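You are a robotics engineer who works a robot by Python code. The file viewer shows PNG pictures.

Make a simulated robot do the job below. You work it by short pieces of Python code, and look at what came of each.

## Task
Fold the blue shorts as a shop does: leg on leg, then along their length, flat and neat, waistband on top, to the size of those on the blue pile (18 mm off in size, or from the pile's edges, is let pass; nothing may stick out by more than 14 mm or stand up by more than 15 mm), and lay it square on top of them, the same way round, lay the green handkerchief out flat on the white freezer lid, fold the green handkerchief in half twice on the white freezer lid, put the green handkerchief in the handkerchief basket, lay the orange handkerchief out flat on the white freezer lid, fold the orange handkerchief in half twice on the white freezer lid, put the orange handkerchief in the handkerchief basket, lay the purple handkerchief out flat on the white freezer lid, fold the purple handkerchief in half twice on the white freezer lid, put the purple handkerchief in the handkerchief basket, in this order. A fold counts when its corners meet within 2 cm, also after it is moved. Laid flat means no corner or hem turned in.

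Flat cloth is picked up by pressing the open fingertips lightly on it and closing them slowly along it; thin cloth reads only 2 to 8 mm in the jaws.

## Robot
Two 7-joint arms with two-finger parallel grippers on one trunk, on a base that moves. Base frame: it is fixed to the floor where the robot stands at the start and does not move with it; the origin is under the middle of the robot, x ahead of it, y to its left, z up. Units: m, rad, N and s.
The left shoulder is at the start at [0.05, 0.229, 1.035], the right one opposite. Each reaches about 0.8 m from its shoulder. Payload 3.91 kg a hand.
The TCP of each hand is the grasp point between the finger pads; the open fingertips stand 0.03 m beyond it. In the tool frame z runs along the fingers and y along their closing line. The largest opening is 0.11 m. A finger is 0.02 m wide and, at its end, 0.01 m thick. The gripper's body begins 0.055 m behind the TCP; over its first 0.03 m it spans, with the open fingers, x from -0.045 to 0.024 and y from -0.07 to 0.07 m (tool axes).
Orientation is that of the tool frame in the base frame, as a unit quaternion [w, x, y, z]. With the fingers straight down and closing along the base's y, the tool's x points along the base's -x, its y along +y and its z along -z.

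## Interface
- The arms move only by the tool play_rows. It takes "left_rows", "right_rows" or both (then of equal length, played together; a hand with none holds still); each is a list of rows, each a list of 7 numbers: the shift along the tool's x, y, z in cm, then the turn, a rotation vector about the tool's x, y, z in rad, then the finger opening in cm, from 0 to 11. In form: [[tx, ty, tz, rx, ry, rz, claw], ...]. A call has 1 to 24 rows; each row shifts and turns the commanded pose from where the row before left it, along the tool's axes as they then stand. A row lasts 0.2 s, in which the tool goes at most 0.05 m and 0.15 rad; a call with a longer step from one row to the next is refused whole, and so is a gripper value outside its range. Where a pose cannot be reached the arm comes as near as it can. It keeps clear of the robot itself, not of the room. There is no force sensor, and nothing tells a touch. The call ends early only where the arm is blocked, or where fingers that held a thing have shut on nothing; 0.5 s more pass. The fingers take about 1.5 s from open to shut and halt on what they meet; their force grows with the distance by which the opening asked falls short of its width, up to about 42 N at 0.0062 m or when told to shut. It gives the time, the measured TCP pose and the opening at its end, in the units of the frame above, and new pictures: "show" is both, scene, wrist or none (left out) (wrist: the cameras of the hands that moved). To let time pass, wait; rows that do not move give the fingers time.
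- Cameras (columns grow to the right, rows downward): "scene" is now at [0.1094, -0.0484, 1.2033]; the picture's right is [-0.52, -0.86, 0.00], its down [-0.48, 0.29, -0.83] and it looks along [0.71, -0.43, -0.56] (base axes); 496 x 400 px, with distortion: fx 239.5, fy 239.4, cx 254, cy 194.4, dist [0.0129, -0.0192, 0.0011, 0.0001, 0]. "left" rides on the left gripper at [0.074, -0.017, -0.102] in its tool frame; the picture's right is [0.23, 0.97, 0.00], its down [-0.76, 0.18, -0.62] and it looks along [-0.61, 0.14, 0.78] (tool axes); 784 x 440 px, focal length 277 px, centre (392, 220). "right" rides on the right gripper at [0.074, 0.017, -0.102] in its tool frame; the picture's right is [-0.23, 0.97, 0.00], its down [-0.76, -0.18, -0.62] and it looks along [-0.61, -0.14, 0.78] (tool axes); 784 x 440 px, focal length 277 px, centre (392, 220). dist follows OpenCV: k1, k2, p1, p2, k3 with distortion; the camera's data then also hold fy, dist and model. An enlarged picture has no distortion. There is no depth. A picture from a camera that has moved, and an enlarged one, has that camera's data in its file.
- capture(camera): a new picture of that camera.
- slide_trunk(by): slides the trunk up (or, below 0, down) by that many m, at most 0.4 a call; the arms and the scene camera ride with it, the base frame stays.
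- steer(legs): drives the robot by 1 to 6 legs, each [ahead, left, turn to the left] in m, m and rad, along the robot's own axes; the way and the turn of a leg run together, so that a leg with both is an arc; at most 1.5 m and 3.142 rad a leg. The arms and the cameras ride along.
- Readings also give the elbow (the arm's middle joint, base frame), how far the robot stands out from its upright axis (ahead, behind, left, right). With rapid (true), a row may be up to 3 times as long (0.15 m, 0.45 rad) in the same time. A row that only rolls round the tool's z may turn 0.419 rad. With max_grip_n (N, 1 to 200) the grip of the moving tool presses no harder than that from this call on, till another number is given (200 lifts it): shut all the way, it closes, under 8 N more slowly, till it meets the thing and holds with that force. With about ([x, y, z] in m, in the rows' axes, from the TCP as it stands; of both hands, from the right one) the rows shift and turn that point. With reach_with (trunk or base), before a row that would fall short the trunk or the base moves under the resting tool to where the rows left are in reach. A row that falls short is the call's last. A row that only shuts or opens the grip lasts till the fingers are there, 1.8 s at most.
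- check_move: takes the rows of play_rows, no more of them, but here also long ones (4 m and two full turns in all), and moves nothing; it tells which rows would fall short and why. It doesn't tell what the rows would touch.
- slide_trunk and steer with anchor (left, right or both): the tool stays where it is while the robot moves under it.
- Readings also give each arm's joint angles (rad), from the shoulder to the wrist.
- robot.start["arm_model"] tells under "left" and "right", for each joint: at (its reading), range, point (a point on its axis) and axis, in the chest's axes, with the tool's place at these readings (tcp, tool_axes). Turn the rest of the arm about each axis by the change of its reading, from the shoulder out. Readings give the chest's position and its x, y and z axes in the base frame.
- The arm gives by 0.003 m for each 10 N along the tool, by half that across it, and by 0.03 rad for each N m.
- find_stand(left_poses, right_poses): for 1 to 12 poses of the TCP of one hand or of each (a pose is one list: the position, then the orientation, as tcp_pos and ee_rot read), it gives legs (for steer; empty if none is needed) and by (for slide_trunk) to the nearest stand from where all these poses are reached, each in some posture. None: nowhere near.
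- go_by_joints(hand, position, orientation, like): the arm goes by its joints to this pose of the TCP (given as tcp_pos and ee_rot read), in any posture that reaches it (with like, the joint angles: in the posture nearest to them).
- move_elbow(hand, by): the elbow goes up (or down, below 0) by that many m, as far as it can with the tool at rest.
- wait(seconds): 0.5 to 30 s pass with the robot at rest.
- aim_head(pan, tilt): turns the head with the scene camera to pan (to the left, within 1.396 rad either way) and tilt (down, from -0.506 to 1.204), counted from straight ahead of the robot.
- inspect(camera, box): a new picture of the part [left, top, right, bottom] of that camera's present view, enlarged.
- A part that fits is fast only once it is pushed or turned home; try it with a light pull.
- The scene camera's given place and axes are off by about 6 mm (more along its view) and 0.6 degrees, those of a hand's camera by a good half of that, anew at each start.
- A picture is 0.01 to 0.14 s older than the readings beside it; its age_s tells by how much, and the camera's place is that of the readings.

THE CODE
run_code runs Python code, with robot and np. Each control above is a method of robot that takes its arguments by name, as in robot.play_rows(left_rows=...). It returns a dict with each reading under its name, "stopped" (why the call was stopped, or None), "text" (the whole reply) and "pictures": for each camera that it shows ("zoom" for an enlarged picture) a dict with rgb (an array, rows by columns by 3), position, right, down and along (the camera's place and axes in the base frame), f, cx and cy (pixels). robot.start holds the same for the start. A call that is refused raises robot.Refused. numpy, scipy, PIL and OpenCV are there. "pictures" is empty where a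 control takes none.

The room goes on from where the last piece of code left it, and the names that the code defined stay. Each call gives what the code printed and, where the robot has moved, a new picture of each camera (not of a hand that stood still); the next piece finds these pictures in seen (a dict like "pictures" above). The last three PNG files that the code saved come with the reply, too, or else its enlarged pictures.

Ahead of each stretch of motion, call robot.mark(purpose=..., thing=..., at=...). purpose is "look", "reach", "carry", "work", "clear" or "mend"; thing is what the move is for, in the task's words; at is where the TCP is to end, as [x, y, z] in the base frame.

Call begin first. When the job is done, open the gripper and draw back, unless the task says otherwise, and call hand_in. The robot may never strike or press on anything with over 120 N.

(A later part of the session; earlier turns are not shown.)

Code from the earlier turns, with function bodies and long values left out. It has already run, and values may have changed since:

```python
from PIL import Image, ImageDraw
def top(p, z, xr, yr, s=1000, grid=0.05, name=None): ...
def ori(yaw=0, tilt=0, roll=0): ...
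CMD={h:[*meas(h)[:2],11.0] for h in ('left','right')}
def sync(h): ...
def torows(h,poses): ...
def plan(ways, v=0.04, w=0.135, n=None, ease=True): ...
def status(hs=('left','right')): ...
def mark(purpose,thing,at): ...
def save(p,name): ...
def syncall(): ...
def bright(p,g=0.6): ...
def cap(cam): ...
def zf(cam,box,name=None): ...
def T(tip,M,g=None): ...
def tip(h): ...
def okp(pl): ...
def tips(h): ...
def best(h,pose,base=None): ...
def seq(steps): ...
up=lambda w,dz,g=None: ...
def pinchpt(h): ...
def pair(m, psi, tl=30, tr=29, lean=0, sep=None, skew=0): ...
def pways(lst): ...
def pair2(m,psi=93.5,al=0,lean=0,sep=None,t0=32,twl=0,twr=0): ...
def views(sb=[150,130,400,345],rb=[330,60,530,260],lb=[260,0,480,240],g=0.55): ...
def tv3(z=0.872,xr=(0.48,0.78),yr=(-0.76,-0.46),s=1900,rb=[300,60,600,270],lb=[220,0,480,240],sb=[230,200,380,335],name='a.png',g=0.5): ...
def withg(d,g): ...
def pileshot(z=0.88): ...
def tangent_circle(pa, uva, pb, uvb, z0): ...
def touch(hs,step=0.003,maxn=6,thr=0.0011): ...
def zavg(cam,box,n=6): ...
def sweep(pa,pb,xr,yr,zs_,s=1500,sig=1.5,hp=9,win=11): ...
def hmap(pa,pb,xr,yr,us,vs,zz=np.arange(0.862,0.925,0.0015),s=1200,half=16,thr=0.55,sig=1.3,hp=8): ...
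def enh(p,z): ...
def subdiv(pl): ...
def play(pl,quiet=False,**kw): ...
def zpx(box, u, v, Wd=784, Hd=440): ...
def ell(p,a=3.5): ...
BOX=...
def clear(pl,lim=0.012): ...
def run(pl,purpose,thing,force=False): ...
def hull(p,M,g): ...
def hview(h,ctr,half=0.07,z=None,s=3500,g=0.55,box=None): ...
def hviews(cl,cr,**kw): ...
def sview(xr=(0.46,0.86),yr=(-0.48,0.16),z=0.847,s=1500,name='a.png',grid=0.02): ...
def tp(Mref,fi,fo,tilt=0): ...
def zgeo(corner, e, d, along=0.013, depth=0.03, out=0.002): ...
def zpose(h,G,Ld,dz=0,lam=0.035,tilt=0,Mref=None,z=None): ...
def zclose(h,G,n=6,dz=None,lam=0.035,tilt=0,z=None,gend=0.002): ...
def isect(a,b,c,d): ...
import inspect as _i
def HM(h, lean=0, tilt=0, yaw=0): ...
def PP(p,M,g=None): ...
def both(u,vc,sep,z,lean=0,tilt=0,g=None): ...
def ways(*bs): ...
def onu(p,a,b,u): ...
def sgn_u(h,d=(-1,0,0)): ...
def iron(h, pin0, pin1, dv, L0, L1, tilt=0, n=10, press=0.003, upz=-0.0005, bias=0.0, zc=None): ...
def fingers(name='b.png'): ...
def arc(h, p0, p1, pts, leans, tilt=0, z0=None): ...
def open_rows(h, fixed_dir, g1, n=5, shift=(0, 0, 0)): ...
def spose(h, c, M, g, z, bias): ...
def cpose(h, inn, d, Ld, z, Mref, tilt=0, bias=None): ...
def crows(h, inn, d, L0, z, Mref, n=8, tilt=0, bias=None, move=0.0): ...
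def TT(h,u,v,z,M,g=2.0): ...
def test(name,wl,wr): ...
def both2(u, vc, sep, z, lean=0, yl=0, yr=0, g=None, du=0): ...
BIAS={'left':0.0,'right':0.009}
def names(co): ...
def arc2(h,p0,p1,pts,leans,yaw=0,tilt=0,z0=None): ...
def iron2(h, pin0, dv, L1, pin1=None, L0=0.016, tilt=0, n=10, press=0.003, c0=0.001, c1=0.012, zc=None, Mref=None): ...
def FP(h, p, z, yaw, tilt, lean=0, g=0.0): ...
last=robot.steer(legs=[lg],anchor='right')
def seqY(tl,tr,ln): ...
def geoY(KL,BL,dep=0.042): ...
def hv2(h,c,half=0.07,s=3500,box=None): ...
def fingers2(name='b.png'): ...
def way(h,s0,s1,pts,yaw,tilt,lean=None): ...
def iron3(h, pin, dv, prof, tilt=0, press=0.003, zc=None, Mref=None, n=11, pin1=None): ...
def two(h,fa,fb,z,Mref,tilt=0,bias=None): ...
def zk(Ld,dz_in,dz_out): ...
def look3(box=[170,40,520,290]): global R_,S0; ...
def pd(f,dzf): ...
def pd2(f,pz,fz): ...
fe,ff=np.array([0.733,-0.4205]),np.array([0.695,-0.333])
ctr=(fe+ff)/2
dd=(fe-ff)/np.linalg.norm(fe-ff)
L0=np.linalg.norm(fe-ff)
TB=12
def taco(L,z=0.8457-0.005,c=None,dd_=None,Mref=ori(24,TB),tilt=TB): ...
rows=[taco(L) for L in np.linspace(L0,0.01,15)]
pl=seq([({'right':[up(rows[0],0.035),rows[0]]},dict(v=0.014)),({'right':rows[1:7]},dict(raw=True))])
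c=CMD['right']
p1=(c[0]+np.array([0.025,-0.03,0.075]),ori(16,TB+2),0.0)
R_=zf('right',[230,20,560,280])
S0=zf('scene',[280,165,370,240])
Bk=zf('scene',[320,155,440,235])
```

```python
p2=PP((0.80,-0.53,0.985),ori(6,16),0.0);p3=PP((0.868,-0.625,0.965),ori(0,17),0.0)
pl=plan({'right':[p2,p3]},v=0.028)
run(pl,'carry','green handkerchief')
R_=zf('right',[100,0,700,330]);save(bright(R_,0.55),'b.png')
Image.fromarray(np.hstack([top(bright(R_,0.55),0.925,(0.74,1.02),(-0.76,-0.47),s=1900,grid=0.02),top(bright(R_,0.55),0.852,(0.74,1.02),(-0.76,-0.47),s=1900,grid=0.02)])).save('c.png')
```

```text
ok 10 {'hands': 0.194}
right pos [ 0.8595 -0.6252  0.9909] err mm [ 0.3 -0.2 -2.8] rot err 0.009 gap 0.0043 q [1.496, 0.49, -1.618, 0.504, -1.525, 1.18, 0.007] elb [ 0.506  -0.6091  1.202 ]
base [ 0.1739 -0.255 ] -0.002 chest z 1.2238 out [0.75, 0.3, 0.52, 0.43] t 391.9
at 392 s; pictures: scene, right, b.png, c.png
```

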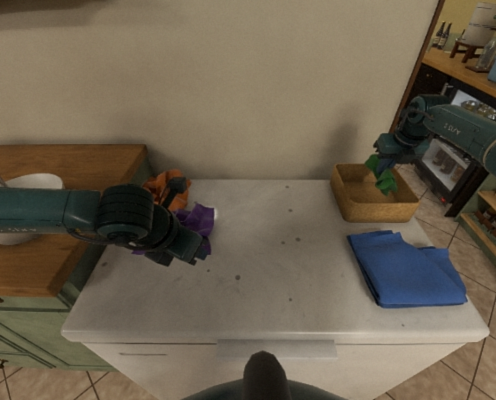

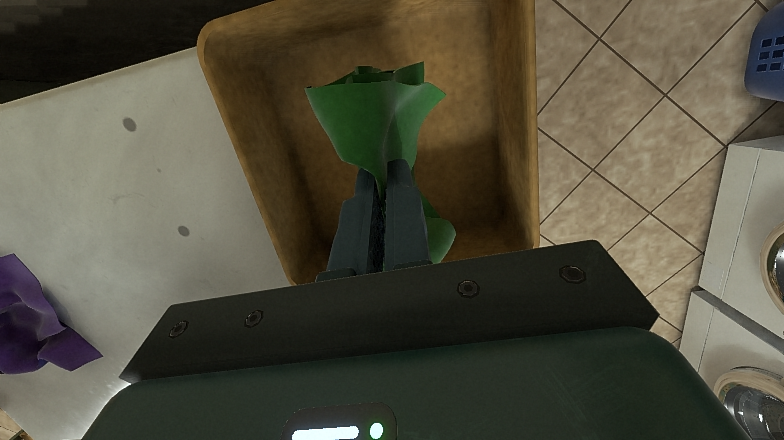

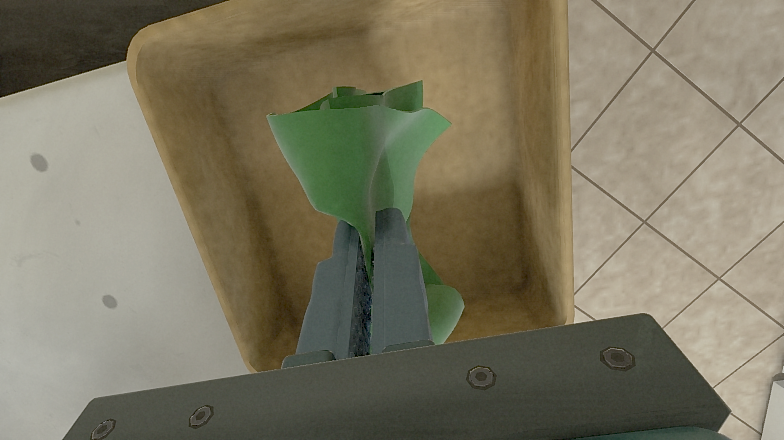

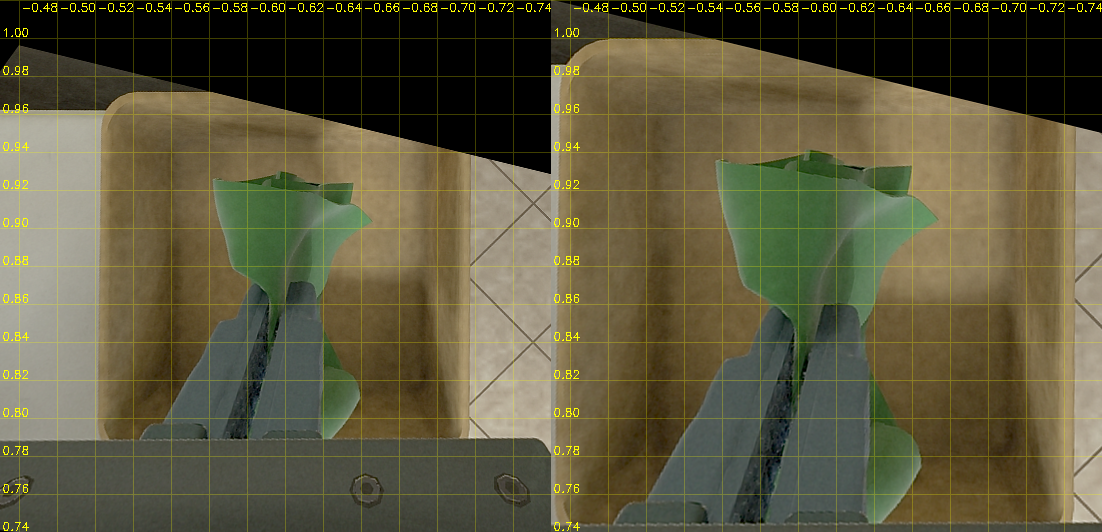

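```python
import inspect as _i
print(BOX)
status()
```

```text
{'pile': ((0.512, -0.73, 0.8), (0.72, -0.498, 0.903)), 'counter': ((0.535, 0.175, 0.8), (1.1, 0.9, 0.915)), 'lid': ((0.47, -0.735, 0.7), (0.99, 0.15, 0.848)), 'bk_near': ((0.765, -0.72, 0.8), (0.787, -0.512, 0.928)), 'bk_far': ((0.965, -0.72, 0.8), (0.99, -0.512, 0.928)), 'bk_left': ((0.765, -0.532, 0.8), (0.99, -0.512, 0.928)), 'bk_right': ((0.765, -0.722, 0.8), (0.99, -0.7, 0.928)), 'wall': ((1.05, -1.0, 0.8), (1.2, 0.9, 2)), 'bowl': ((0.66, 0.26, 0.8), (0.9, 0.5, 1.02))}
left pos [ 0.5894 -0.1239  0.9873] err mm [ 0.4 -0.2  0.1] rot err 0.002 gap 0.0299 q [1.63, 0.855, -1.876, 2.222, -2.073, 1.072, 0.99] elb [0.4443 0.1986 1.231 ]
right pos [ 0.8595 -0.6252  0.9909] err mm [ 0.3 -0.2 -2.8] rot err 0.009 gap 0.0043 q [1.496, 0.49, -1.618, 0.504, -1.525, 1.18, 0.007] elb [ 0.506  -0.6091  1.202 ]
base [ 0.1739 -0.255 ] -0.002 chest z 1.2238 out [0.75, 0.3, 0.52, 0.43] t 391.9
at 392 s; pictures: none, as the robot has not moved
```

```python
S=cap('scene');Rr=cap('right');Ll=cap('left')
save(bright(S),'a.png');save(bright(Rr),'b.png');save(bright(Ll),'c.png')
```

```text
at 392 s; pictures: a.png, b.png, c.png
```

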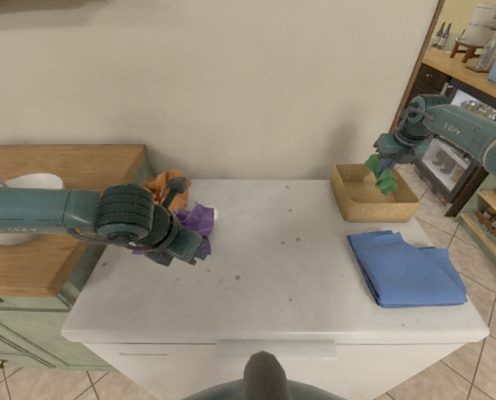

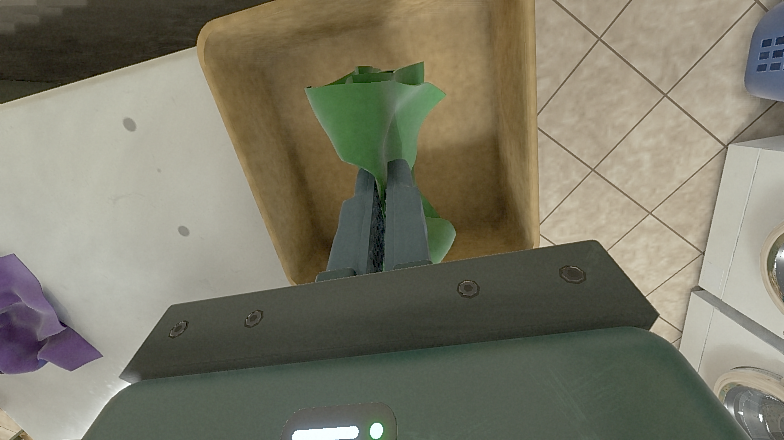

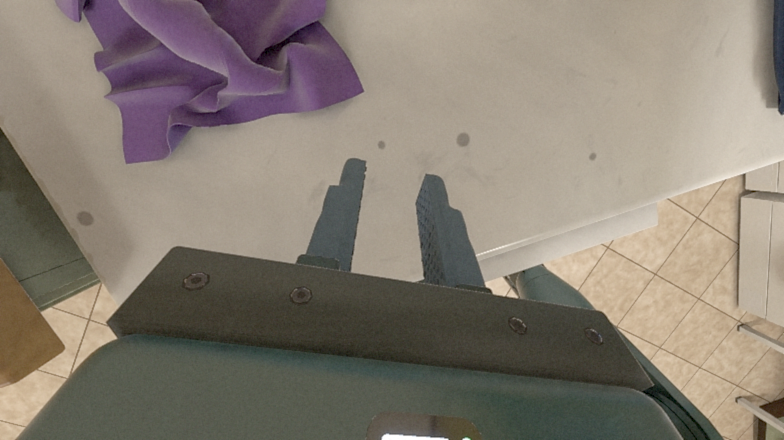

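```python
S0=zf('scene',[335,135,435,225]);save(bright(S0,0.5),'a.png')
R_=zf('right',[270,30,510,280]);save(bright(R_,0.5),'b.png')
print(CMD['right'],TB)
```

```text
[array([ 0.8592, -0.625 ,  0.9937]), array([[ 0.9563,  0.    ,  0.2924],
       [-0.    , -1.    ,  0.    ],
       [ 0.2924, -0.    , -0.9563]]), 0.0] 12
at 392 s; pictures: a.png, b.png
```

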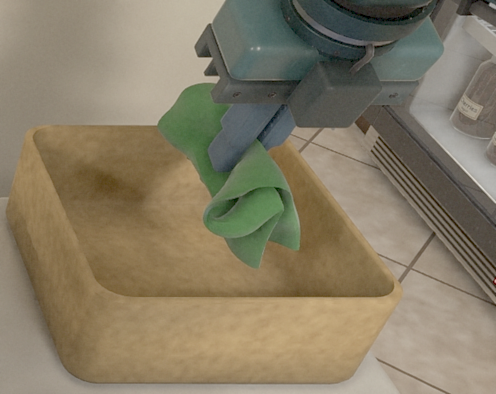

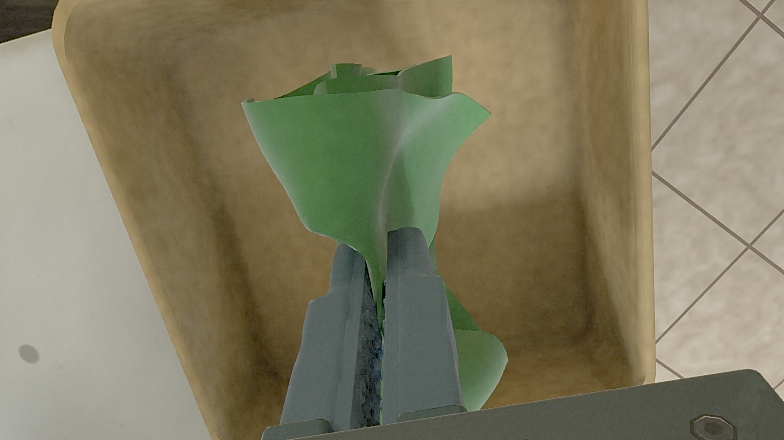

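```python
ws=[T((0.864,-0.640,0.925),ori(0,16),0.0),T((0.864,-0.643,0.898),ori(0,15),0.0),T((0.870,-0.631,0.878),ori(0,13),0.0),T((0.877,-0.617,0.865),ori(0,12),0.0)]
pl=plan({'right':ws},v=0.014)
run(pl,'carry','green handkerchief');status(['right']);print(tip('right'))
R_=zf('right',[220,20,560,290]);save(bright(R_,0.5),'b.png')
S0=zf('scene',[335,135,435,225]);save(bright(S0,0.5),'a.png')
```

```text
right hand would fall short: row 3, 4, 5, 6, 7, 8, 9 (row 3: the arm is stretched; short by 0.006 m and 0.0 rad; no clear posture reaches the last pos 9 {'hands': 0.421}
NOT RUN
right pos [ 0.8595 -0.6252  0.9909] err mm [ 0.3 -0.2 -2.8] rot err 0.009 gap 0.0043 q [1.496, 0.49, -1.618, 0.504, -1.525, 1.18, 0.007] elb [ 0.506  -0.6091  1.202 ]
base [ 0.1739 -0.255 ] -0.002 chest z 1.2238 out [0.75, 0.3, 0.52, 0.43] t 391.9
[ 0.8595 -0.625   0.9596]
at 392 s; pictures: scene, b.png, a.png
```

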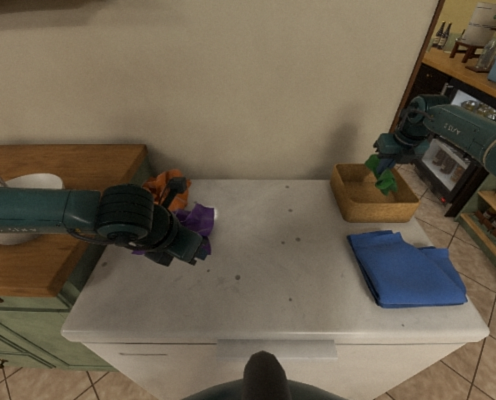

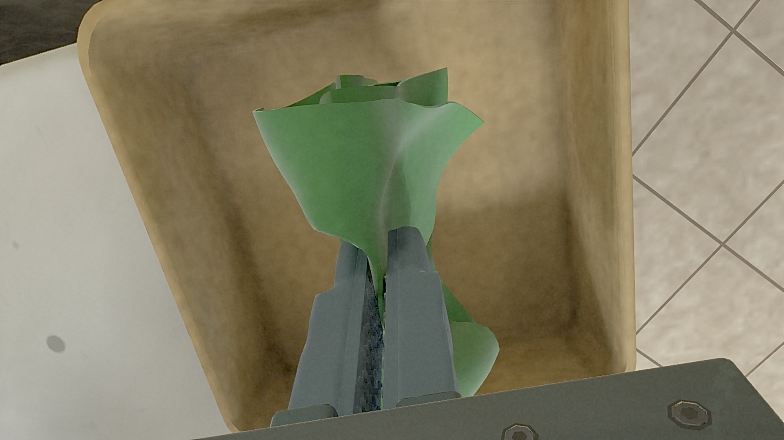

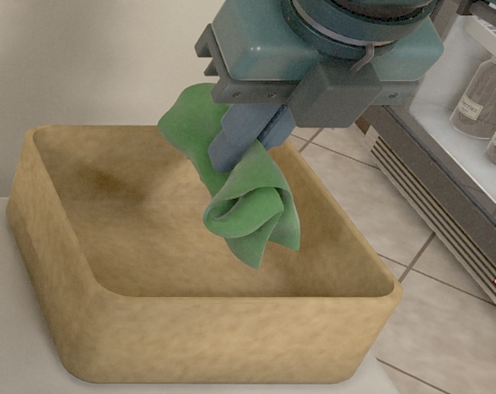

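```python
for tl in (15,17,19,21,24):
  for uu in (0.872,0.877):
    ws=[T((uu-0.012,-0.640,0.925),ori(0,tl+1),0.0),T((uu-0.012,-0.643,0.898),ori(0,tl),0.0),T((uu-0.006,-0.631,0.878),ori(0,tl),0.0),T((uu,-0.617,0.865),ori(0,tl),0.0),T((uu,-0.617,0.847),ori(0,tl),8.6)]
    pl=plan({'right':ws},v=0.014)
    print(tl,uu,okp(pl),clear(pl,0.03))
```

```text
15 0.872 right hand would fall short: row 4, 5, 6, 7, 8, 10 (row 4: the arm is stretched; short by 0.01 m and 0.0 rad; no clear posture reaches the last pose f {'hands': 0.42, 'right-lid': 0.028, 'right-bk_near': 0.028, 'right-bk_left': 0.01, 'right-bk_right': 0.008}
15 0.877 right hand would fall short: row 3, 4, 5, 6, 7, 8, 10 (row 3: the arm is stretched; short by 0.009 m and 0.0 rad; no clear posture reaches the last po {'hands': 0.421, 'right-lid': 0.028, 'right-bk_left': 0.01, 'right-bk_right': 0.008}
17 0.872 right hand would fall short: row 6, 7, 8, 10 (row 6: the arm is stretched; short by 0.009 m and 0.0 rad; the last pose is in reach with the trunk move {'hands': 0.42, 'right-lid': 0.027, 'right-bk_near': 0.026, 'right-bk_left': 0.01, 'right-bk_right': 0.008}
17 0.877 right hand would fall short: row 4, 5, 6, 7, 8, 10 (row 4: the arm is stretched; short by 0.004 m and 0.0 rad; no clear posture reaches the last pose  {'hands': 0.42, 'right-lid': 0.027, 'right-bk_left': 0.01, 'right-bk_right': 0.008}
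19 0.872 right hand would fall short: row 7, 8, 10 (row 7: the arm is stretched; short by 0.008 m and 0.0 rad; the last pose is in reach with the trunk moved b {'hands': 0.419, 'right-lid': 0.027, 'right-bk_near': 0.023, 'right-bk_left': 0.01, 'right-bk_right': 0.008}
19 0.877 right hand would fall short: row 6, 7, 8, 10 (row 6: the arm is stretched; short by 0.01 m and 0.0 rad; the last pose is in reach with the trunk moved {'hands': 0.42, 'right-lid': 0.027, 'right-bk_near': 0.027, 'right-bk_left': 0.01, 'right-bk_right': 0.008}
21 0.872 right hand would fall short: row 9, 10 (row 9: the arm is stretched; short by 0.009 m and 0.0 rad; the last pose is in reach with the trunk moved by - {'hands': 0.418, 'right-lid': 0.027, 'right-bk_near': 0.02, 'right-bk_left': 0.01, 'right-bk_right': 0.008}
21 0.877 right hand would fall short: row 8, 10 (row 8: joint 4 at its end (1 is at the shoulder); short by 0.015 m and 0.0 rad; the last pose is in reach with {'hands': 0.419, 'right-lid': 0.027, 'right-bk_near': 0.023, 'right-bk_left': 0.01, 'right-bk_right': 0.008}
24 0.872 ok {'hands': 0.418, 'right-lid': 0.026, 'right-bk_near': 0.014, 'right-bk_left': 0.01, 'right-bk_right': 0.008}
24 0.877 ok {'hands': 0.419, 'right-lid': 0.026, 'right-bk_near': 0.016, 'right-bk_left': 0.01, 'right-bk_right': 0.008}
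at 392 s; pictures: scene
```

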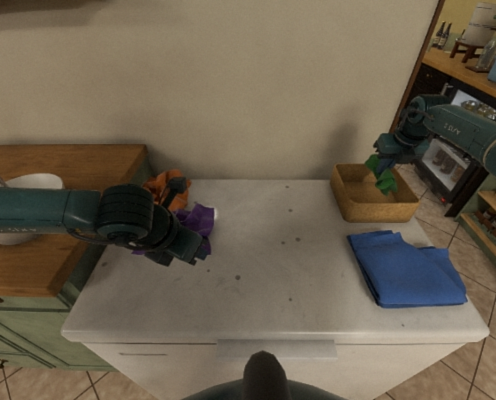

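```python
for tl in (12,15,17,19):
    w=T((0.875,-0.617,0.847),ori(0,tl),8.6)
    print(tl,robot.check_move(right_rows=torows('right',[w]))['text'][:420]);print()
am=robot.start['arm_model']['right'];print(am);print(last['chest position'],robot.start['chest position'])
```

```text
12 right hand would fall short: row 1 (row 1: the arm is stretched; short by 0.084 m and 0.052 rad; no clear posture reaches the last pose from here; it does with the base 0.1 m ahead and 0.0 to the left; with reach_with the robot looks for a place from which the rows are in reach)

15 right hand would fall short: row 1 (row 1: the arm is stretched; short by 0.075 m and 0.035 rad; no clear posture reaches the last pose from here; it does with the base 0.1 m ahead and 0.0 to the left; with reach_with the robot looks for a place from which the rows are in reach)

17 right hand would fall short: row 1 (row 1: the arm is stretched; short by 0.064 m and 0.0 rad; the last pose is in reach with the trunk moved by -0.15 m; with reach_with the robot looks for a place from which the rows are in reach)

19 right hand would fall short: row 1 (row 1: the arm is stretched; short by 0.048 m and 0.017 rad; the last pose is in reach with the trunk moved by -0.1 m; with reach_with the robot looks for a place from which the rows are in reach)

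{'at': [0.08011, 2.41362, 0.35797, 1.59209, -0.66532, 1.87221, -2.85082], 'range': [[-1.15192, 2.96706], [-0.40143, 2.56563], [-2.56563, 2.56563], [0.03491, 2.51327], [-2.86234, 2.86234], [-2.00713, 2.00713], [-3.00197, 3.00197]], 'point': [[0.05, -0.1646, 0.0], [0.05, -0.229, 0.0], [0.0444, -0.2909, 0.0692], [0.0498, -0.43, 0.2368], [0.1369, -0.4168, 0.2798], [0.3238, -0.3605, 0.3392], [0.3234, -0.3604, 0.2842]], 'axis': [[0.0, -1.0, 0.0], [-0.9968, 0.0, -0.08], [-0.0597, -0.6654, 0.7441], [-0.3991, 0.6992, 0.5932], [0.916, 0.2757, 0.2913], [-0.2892, 0.9573, 0.0034], [-0.0065, 0.0016, -1.0]], 'slides': [False, False, False, False, False, False, False], 'tcp': [0.3226, -0.3602, 0.1492], 'tool_axes': [[-1.0, -0.0026, 0.0065], [-0.0026, 1.0, 0.0016], [-0.0065, 0.0016, -1.0]]}
[0.0827, -0.2944, 1.2238] [0.0, -0.0001, 1.0346]
at 392 s; pictures: scene
```

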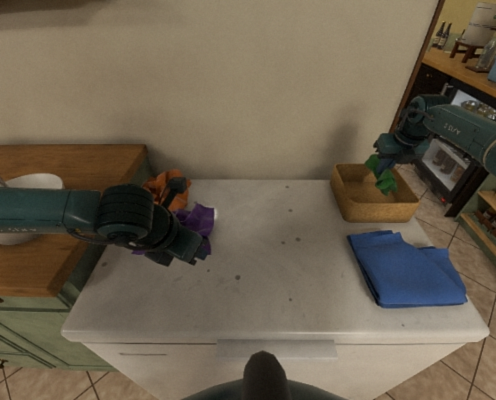

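```python
TK=24
ws=[T((0.865,-0.638,0.925),ori(0,19),0.0),T((0.866,-0.642,0.898),ori(0,22),0.0),T((0.871,-0.631,0.878),ori(0,TK),0.0),T((0.877,-0.618,0.865),ori(0,TK),0.0)]
pl=plan({'right':ws},v=0.014)
run(pl,'carry','green handkerchief');status(['right']);print(tip('right'))
R_=zf('right',[220,20,560,290]);save(bright(R_,0.5),'b.png')
S0=zf('scene',[335,135,435,225]);save(bright(S0,0.5),'a.png')
```

```text
ok 8 {'hands': 0.42}
right pos [ 0.874  -0.6183  0.8966] err mm [ 1.  -0.3  0.5] rot err 0.003 gap 0.0043 q [1.309, 0.368, -1.571, 0.288, -1.503, 0.895, -0.11] elb [ 0.5106 -0.5736  1.1469]
base [ 0.1739 -0.255 ] -0.002 chest z 1.2239 out [0.75, 0.3, 0.52, 0.42] t 394.1
right pos [ 0.874  -0.6183  0.8966] err mm [ 1.  -0.3  0.5] rot err 0.003 gap 0.0043 q [1.309, 0.368, -1.571, 0.288, -1.503, 0.895, -0.11] elb [ 0.5106 -0.5736  1.1469]
base [ 0.1739 -0.255 ] -0.002 chest z 1.2239 out [0.75, 0.3, 0.52, 0.42] t 394.1
[ 0.8779 -0.6183  0.8655]
at 394 s; pictures: scene, right, b.png, a.png
```

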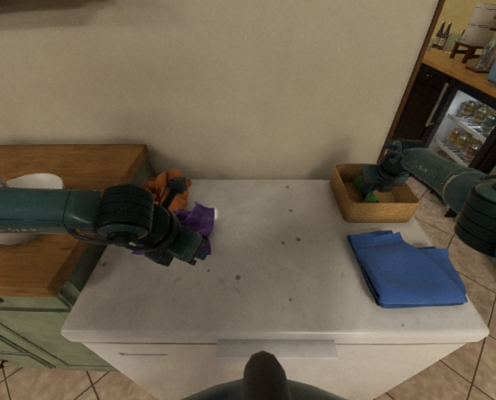

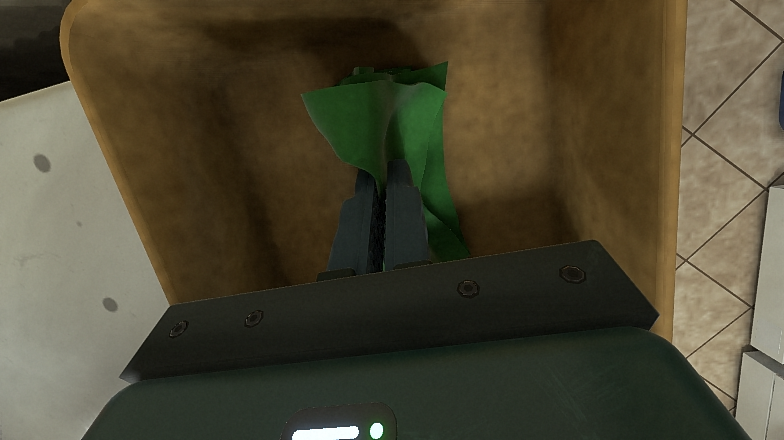

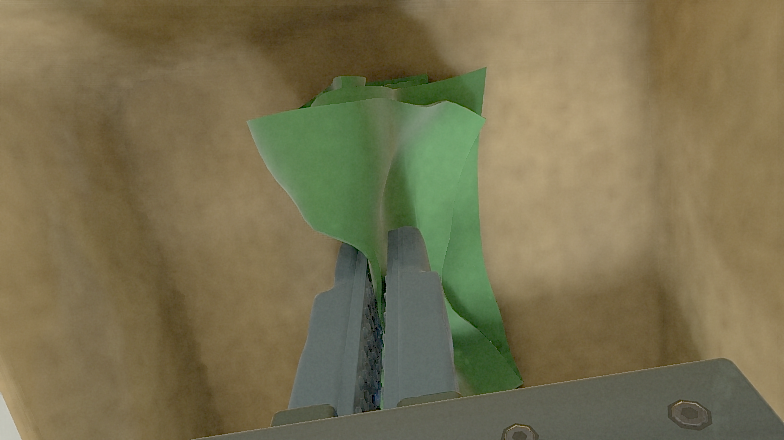

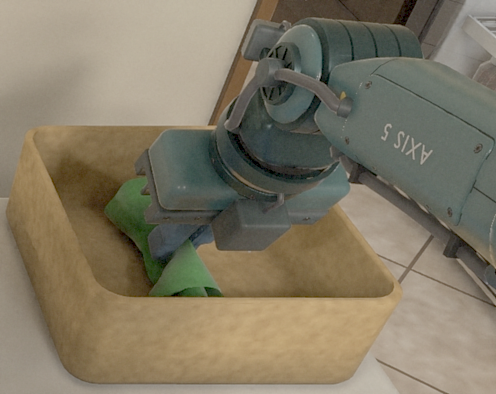

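```python
mark('carry','green handkerchief',CMD['right'][0]-np.array([0,0,0.015]))
play({'right':[(CMD['right'][0]-np.array([0,0,0.007]),CMD['right'][1],0.0)]},quiet=True)
print(touch(['right'],step=0.003,maxn=5,thr=0.0014));status(['right'])
R_=zf('right',[220,20,560,290]);save(bright(R_,0.5),'b.png')
```

```text
right tip [ 0.8784 -0.6178  0.8591] err 1.1
right tip [ 0.8786 -0.6178  0.8579] err 2.9
{'right': np.float64(0.8579482751897876)}
right pos [ 0.8745 -0.6179  0.889 ] err mm [1.5 0.1 2.9] rot err 0.004 gap 0.0043 q [1.293, 0.307, -1.543, 0.166, -1.475, 0.885, -0.19] elb [ 0.5147 -0.5551  1.142 ]
base [ 0.1739 -0.255 ] -0.002 chest z 1.2238 out [0.75, 0.3, 0.52, 0.42] t 395.4
at 396 s; pictures: scene, right, b.png
```

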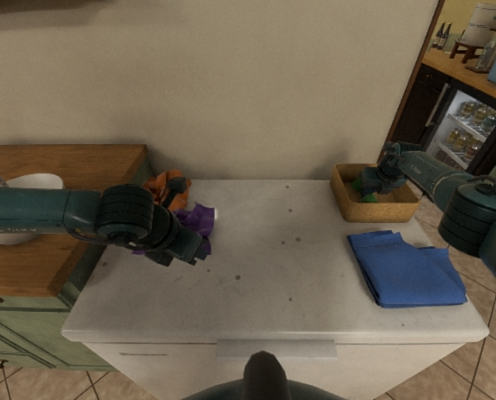

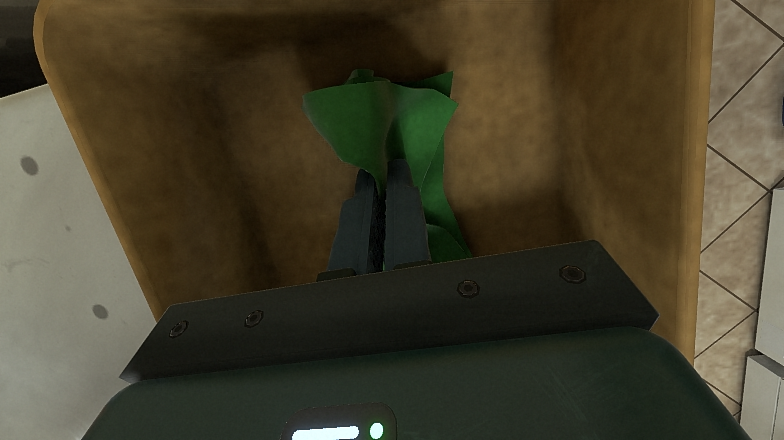

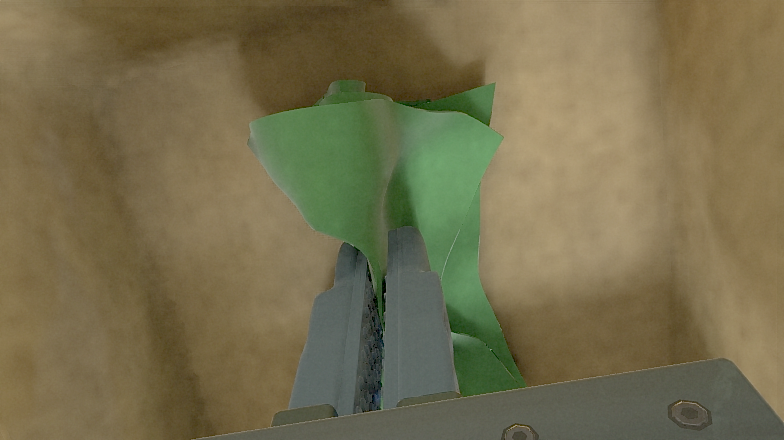

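```python
cB=(CMD['right'][0]+0.03*CMD['right'][1][:,2])[:2];print(cB)
dB=np.array([0,1.0]);MB=ori(0,TK)
rows=[taco(L,0.8540,cB,dB,MB,TK) for L in np.linspace(0.018,0.06,6)]
print(rows[0],CMD['right'])
pl={'right':rows};run(pl,'work','green handkerchief')
R_=zf('right',[220,20,560,290]);save(bright(R_,0.5),'b.png')
S0=zf('scene',[335,135,435,225]);save(bright(S0,0.5),'a.png')
```

```text
[ 0.8852 -0.618 ]
(array([ 0.873 , -0.6183,  0.8851]), array([[ 0.9135,  0.0037,  0.4067],
       [ 0.    , -1.    ,  0.009 ],
       [ 0.4067, -0.0082, -0.9135]]), np.float64(0.7999999999999998)) [array([ 0.873 , -0.618 ,  0.8861]), array([[ 0.9135,  0.    ,  0.4067],
       [ 0.    , -1.    ,  0.    ],
       [ 0.4067,  0.    , -0.9135]]), 0.0]
ok 6 {'hands': 0.43, 'right-bk_left': 0.012, 'right-bk_right': 0.006}
right pos [ 0.8722 -0.6175  0.8829] err mm [-0.9  0.8 -2.2] rot err 0.005 gap 0.0496 q [1.285, 0.337, -1.545, 0.222, -1.485, 0.881, -0.159] elb [ 0.5115 -0.5637  1.1389]
base [ 0.1739 -0.255 ] -0.002 chest z 1.2231 out [0.75, 0.3, 0.52, 0.42] t 400.0
at 400 s; pictures: scene, right, b.png, a.png
```

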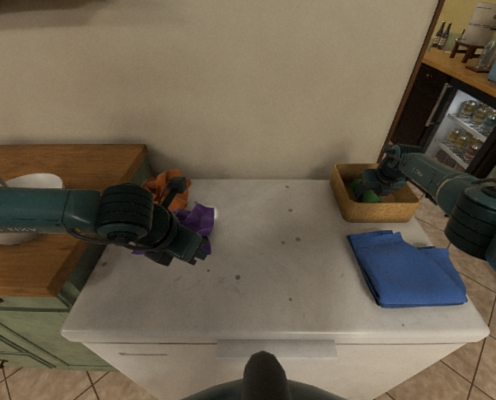

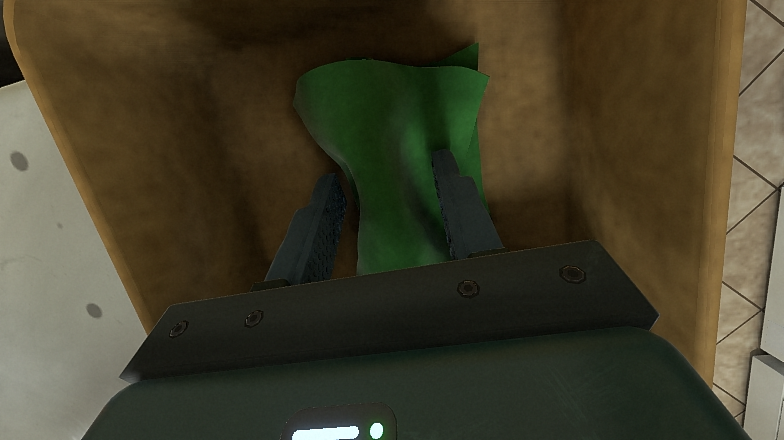

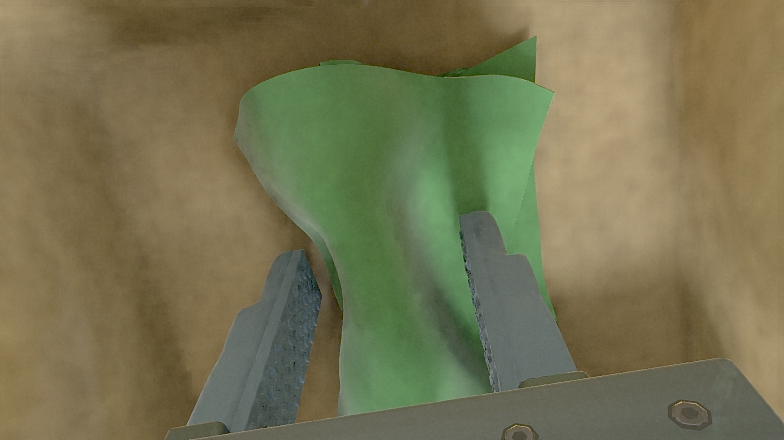

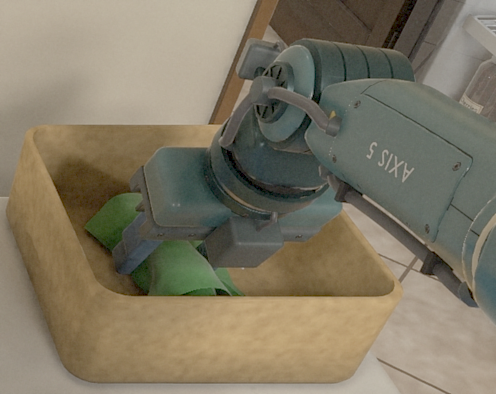

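```python
R_=zf('right',[250,20,530,290]);save(bright(R_,0.4),'b.png')
top(bright(R_,0.45),0.853,(0.79,0.98),(-0.72,-0.52),s=3500,grid=0.02,name='c.png')
S0=zf('scene',[345,170,395,210]);save(bright(S0,0.45),'a.png');print(tips('right'))
```

```text
(array([ 0.8842, -0.5873,  0.8558]), array([ 0.8843, -0.6469,  0.8551]))
at 400 s; pictures: b.png, c.png, a.png
```

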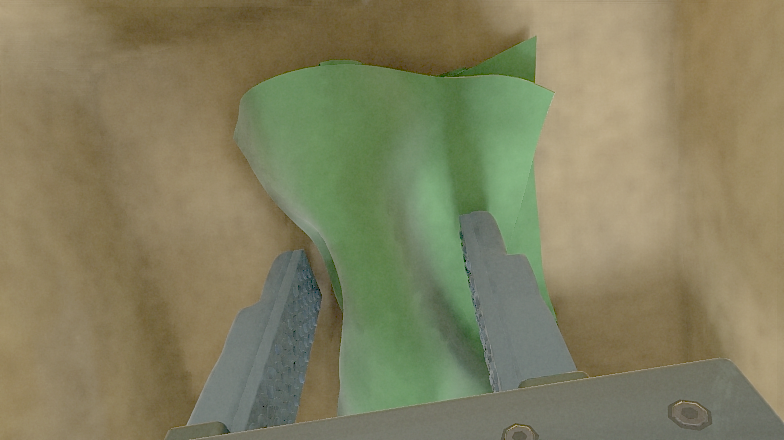

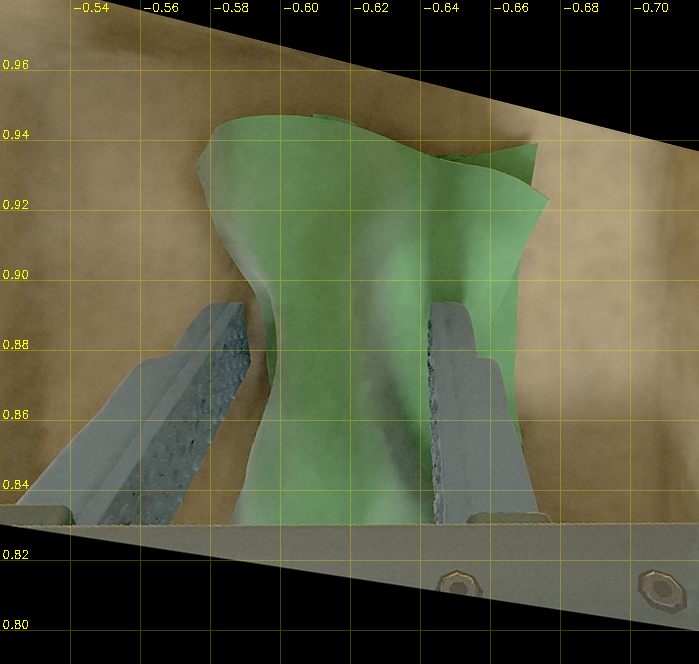

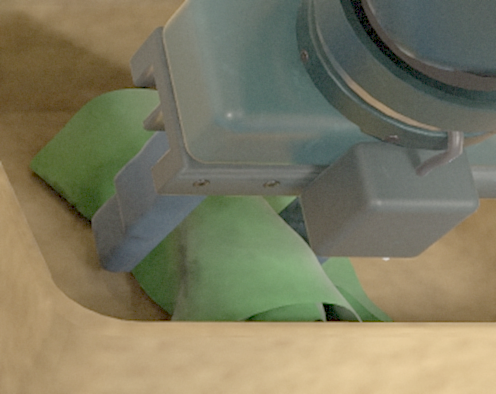

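```python
BOX['bk_left']=((0.765,-0.531,0.8),(0.99,-0.512,0.927));BOX['bk_right']=((0.765,-0.722,0.8),(0.99,-0.709,0.927))
def bk(vl,vr,z,u=0.885,dzl=0.0,tilt=None):
    tilt=TK if tilt is None else tilt;Ld=vl-vr
    return two('right',(u,vl),(u,vr),z+dzl/2,ori(0,tilt),tilt,bias=BIAS['right']+dzl/Ld)
w=bk(-0.617,-0.647,0.852,dzl=0.001);print(w)
ws=[bk(-0.588,-0.648,0.878),bk(-0.600,-0.646,0.892),bk(-0.613,-0.645,0.890),bk(-0.615,-0.645,0.872),bk(-0.615,-0.645,0.853)]
pl=plan({'right':ws},v=0.009);print(clear(pl),okp(pl))
ok=run(pl,'work','green handkerchief',force=min(clear(pl).values())>0.002)
R_=zf('right',[250,20,530,290]);save(bright(R_,0.4),'b.png')
S0=zf('scene',[335,135,435,225]);save(bright(S0,0.5),'a.png')
```

```text
(array([ 0.8728, -0.6333,  0.8835]), array([[ 0.9135,  0.0172,  0.4064],
       [ 0.    , -0.9991,  0.0423],
       [ 0.4067, -0.0387, -0.9127]]), np.float64(2.0000000000000027))
{'hands': 0.425, 'right-bk_right': 0.003} right hand would fall short: row 10 (row 10: the arm is stretched; short by 0.007 m and 0.0 rad; the last pose is in reach with the trunk moved by -0.
right hand would fall short: row 10 (row 10: the arm is stretched; short by 0.007 m and 0.0 rad; the last pose is in reach with the trunk moved by -0. 10 {'hands': 0.425, 'right-bk_right': 0.003}
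NOT RUN
at 400 s; pictures: scene, b.png, a.png
```

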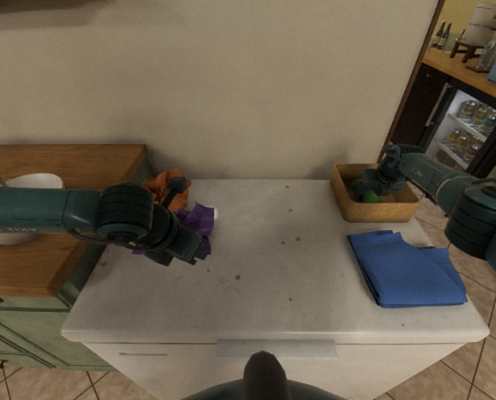

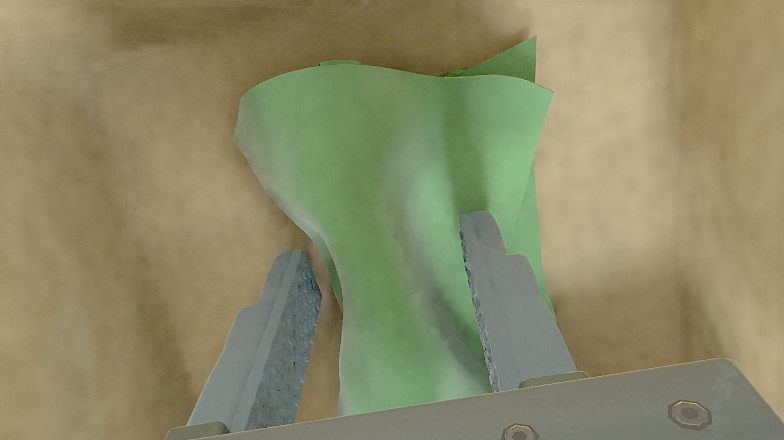

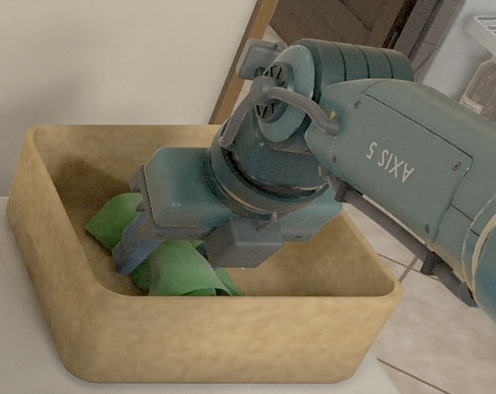

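```python
pl=plan({'right':[bk(-0.588,-0.648,0.878),bk(-0.600,-0.646,0.892),bk(-0.613,-0.645,0.890)]},v=0.012)
run(pl,'work','green handkerchief')
mark('work','green handkerchief',CMD['right'][0])
last=robot.slide_trunk(by=-0.10,anchor='both');print(last['stopped']);status();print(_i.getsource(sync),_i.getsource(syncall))
```

```text
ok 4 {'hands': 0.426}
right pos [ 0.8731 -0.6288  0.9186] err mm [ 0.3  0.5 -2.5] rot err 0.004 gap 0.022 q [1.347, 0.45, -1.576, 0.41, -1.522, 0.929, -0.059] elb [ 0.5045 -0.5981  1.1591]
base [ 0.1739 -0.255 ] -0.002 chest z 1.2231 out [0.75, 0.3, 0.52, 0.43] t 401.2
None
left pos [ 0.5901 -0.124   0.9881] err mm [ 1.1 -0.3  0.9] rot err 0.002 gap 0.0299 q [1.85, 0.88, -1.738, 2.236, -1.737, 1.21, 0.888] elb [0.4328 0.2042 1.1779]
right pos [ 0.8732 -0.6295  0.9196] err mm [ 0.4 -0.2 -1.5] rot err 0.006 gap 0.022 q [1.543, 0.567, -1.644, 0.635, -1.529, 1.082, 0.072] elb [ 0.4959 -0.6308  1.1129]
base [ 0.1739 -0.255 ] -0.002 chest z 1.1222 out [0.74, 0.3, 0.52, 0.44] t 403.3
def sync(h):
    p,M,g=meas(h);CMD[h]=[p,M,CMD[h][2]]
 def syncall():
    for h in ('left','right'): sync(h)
at 403 s; pictures: scene, right
```

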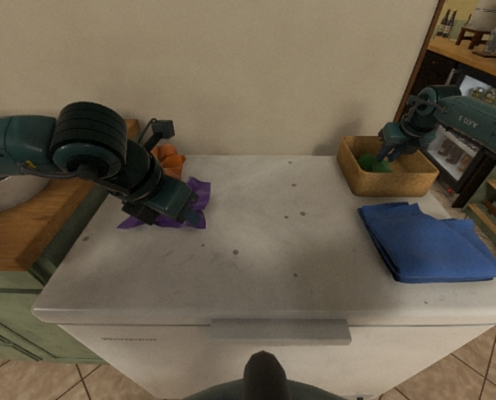

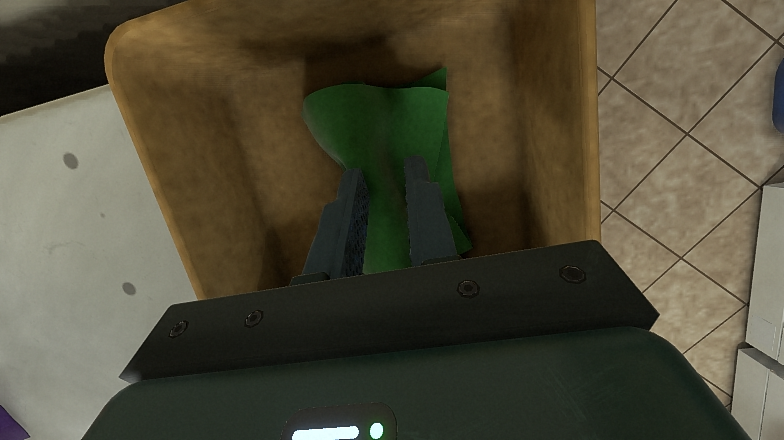

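```python
syncall();Rprev=R_
R_=zf('right',[270,40,510,290]);save(bright(R_,0.38),'b.png')
top(bright(R_,0.42),0.853,(0.79,0.98),(-0.72,-0.52),s=3500,grid=0.02,name='c.png')
for tl in (20,21,22,24):
    pl=plan({'right':[bk(-0.615,-0.645,0.872,tilt=tl),bk(-0.615,-0.645,0.845,tilt=tl),bk(-0.575,-0.665,0.845,tilt=tl)]},v=0.009);print(tl,clear(pl),okp(pl))
```

```text
20 {'hands': 0.437, 'right-bk_right': 0.003} ok
21 {'hands': 0.436, 'right-bk_right': 0.003} ok
22 {'hands': 0.435, 'right-bk_right': 0.003} ok
24 {'hands': 0.432, 'right-bk_right': 0.003} ok
at 403 s; pictures: scene, b.png, c.png
```

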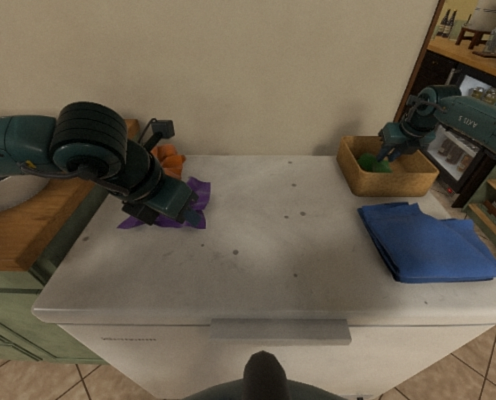

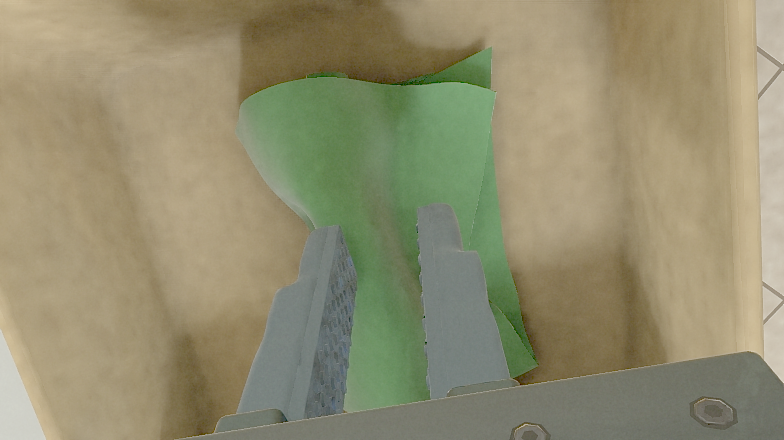

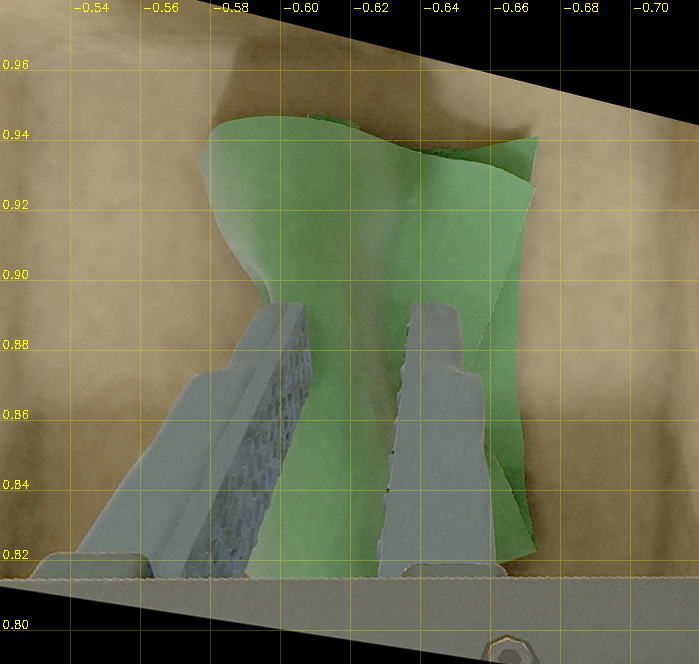

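```python
TK=22
pl=plan({'right':[bk(-0.615,-0.645,0.872),bk(-0.614,-0.645,0.853)]},v=0.01)
run(pl,'work','green handkerchief',force=True)
print(touch(['right'],step=0.003,maxn=3,thr=0.0018));status(['right'])
R_=zf('right',[250,20,530,290]);save(bright(R_,0.4),'b.png')
S0=zf('scene',[335,115,445,205]);save(bright(S0,0.5),'a.png')
```

```text
ok 4 {'hands': 0.437, 'right-bk_right': 0.004}
right pos [ 0.8733 -0.6299  0.8865] err mm [-0.4 -0.1  2.3] rot err 0.008 gap 0.0188 q [1.484, 0.508, -1.635, 0.52, -1.511, 1.061, 0.0] elb [ 0.5039 -0.6144  1.0959]
base [ 0.1739 -0.2551] -0.003 chest z 1.1224 out [0.75, 0.3, 0.52, 0.43] t 404.4
right tip [ 0.8764 -0.6297  0.8553] err 2.3
{'right': np.float64(0.8553336081546993)}
right pos [ 0.8733 -0.6299  0.8865] err mm [-0.4 -0.1  2.3] rot err 0.008 gap 0.0188 q [1.484, 0.508, -1.635, 0.52, -1.511, 1.061, 0.0] elb [ 0.5039 -0.6144  1.0959]
base [ 0.1739 -0.2551] -0.003 chest z 1.1224 out [0.75, 0.3, 0.52, 0.43] t 404.4
at 404 s; pictures: scene, right, b.png, a.png
```

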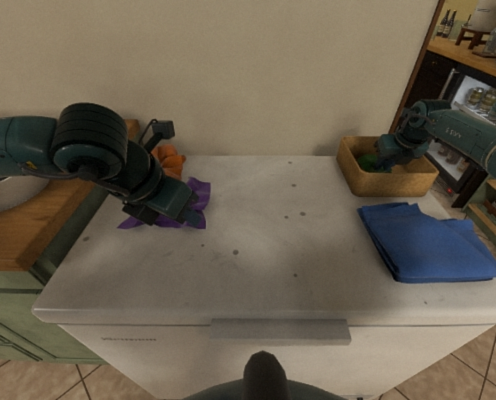

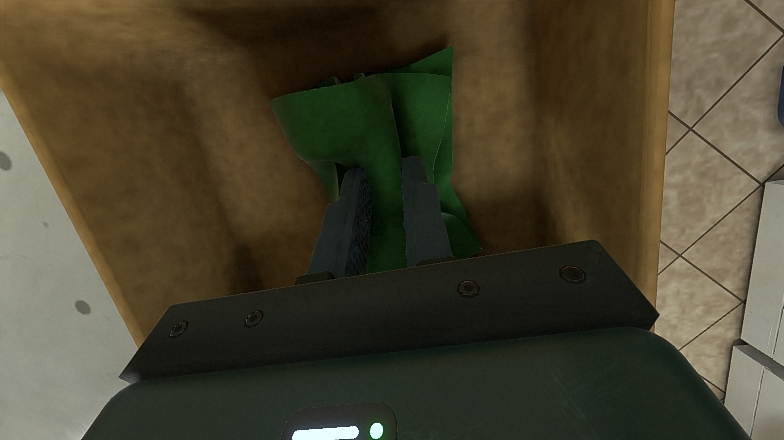

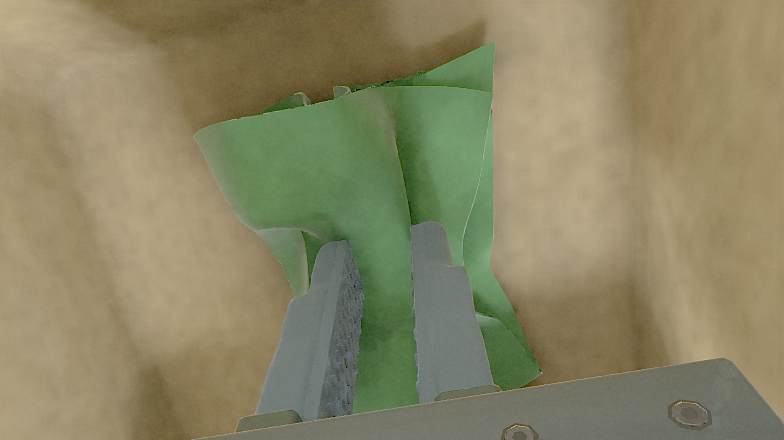

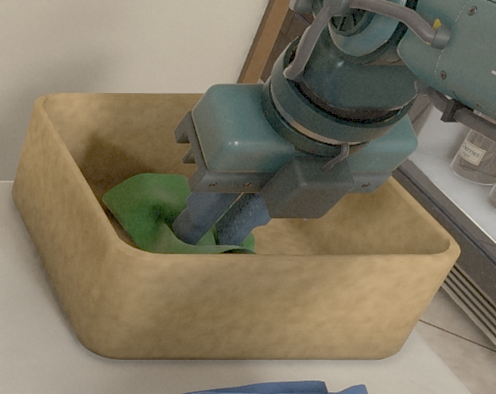

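```python
n=7;rows=[bk(-0.614+0.026*s,-0.645-0.009*s,0.852-0.004*min(1,1.6*s)) for s in np.arange(1,n+1)/n]
run({'right':rows},'work','green handkerchief',force=True);print(tip('right'))
R_=zf('right',[250,20,530,290]);save(bright(R_,0.4),'b.png')
S0=zf('scene',[335,115,445,205]);save(bright(S0,0.5),'a.png')
```

```text
ok 7 {'hands': 0.435, 'right-bk_right': 0.005}
right pos [ 0.8747 -0.6222  0.8819] err mm [ 0.9 -0.9  2.7] rot err 0.004 gap 0.0554 q [1.477, 0.489, -1.637, 0.508, -1.513, 1.061, 0.009] elb [ 0.5058 -0.6082  1.094 ]
base [ 0.1739 -0.2551] -0.003 chest z 1.1223 out [0.75, 0.3, 0.52, 0.42] t 406.0
[ 0.8775 -0.622   0.8507]
at 406 s; pictures: scene, right, b.png, a.png
```

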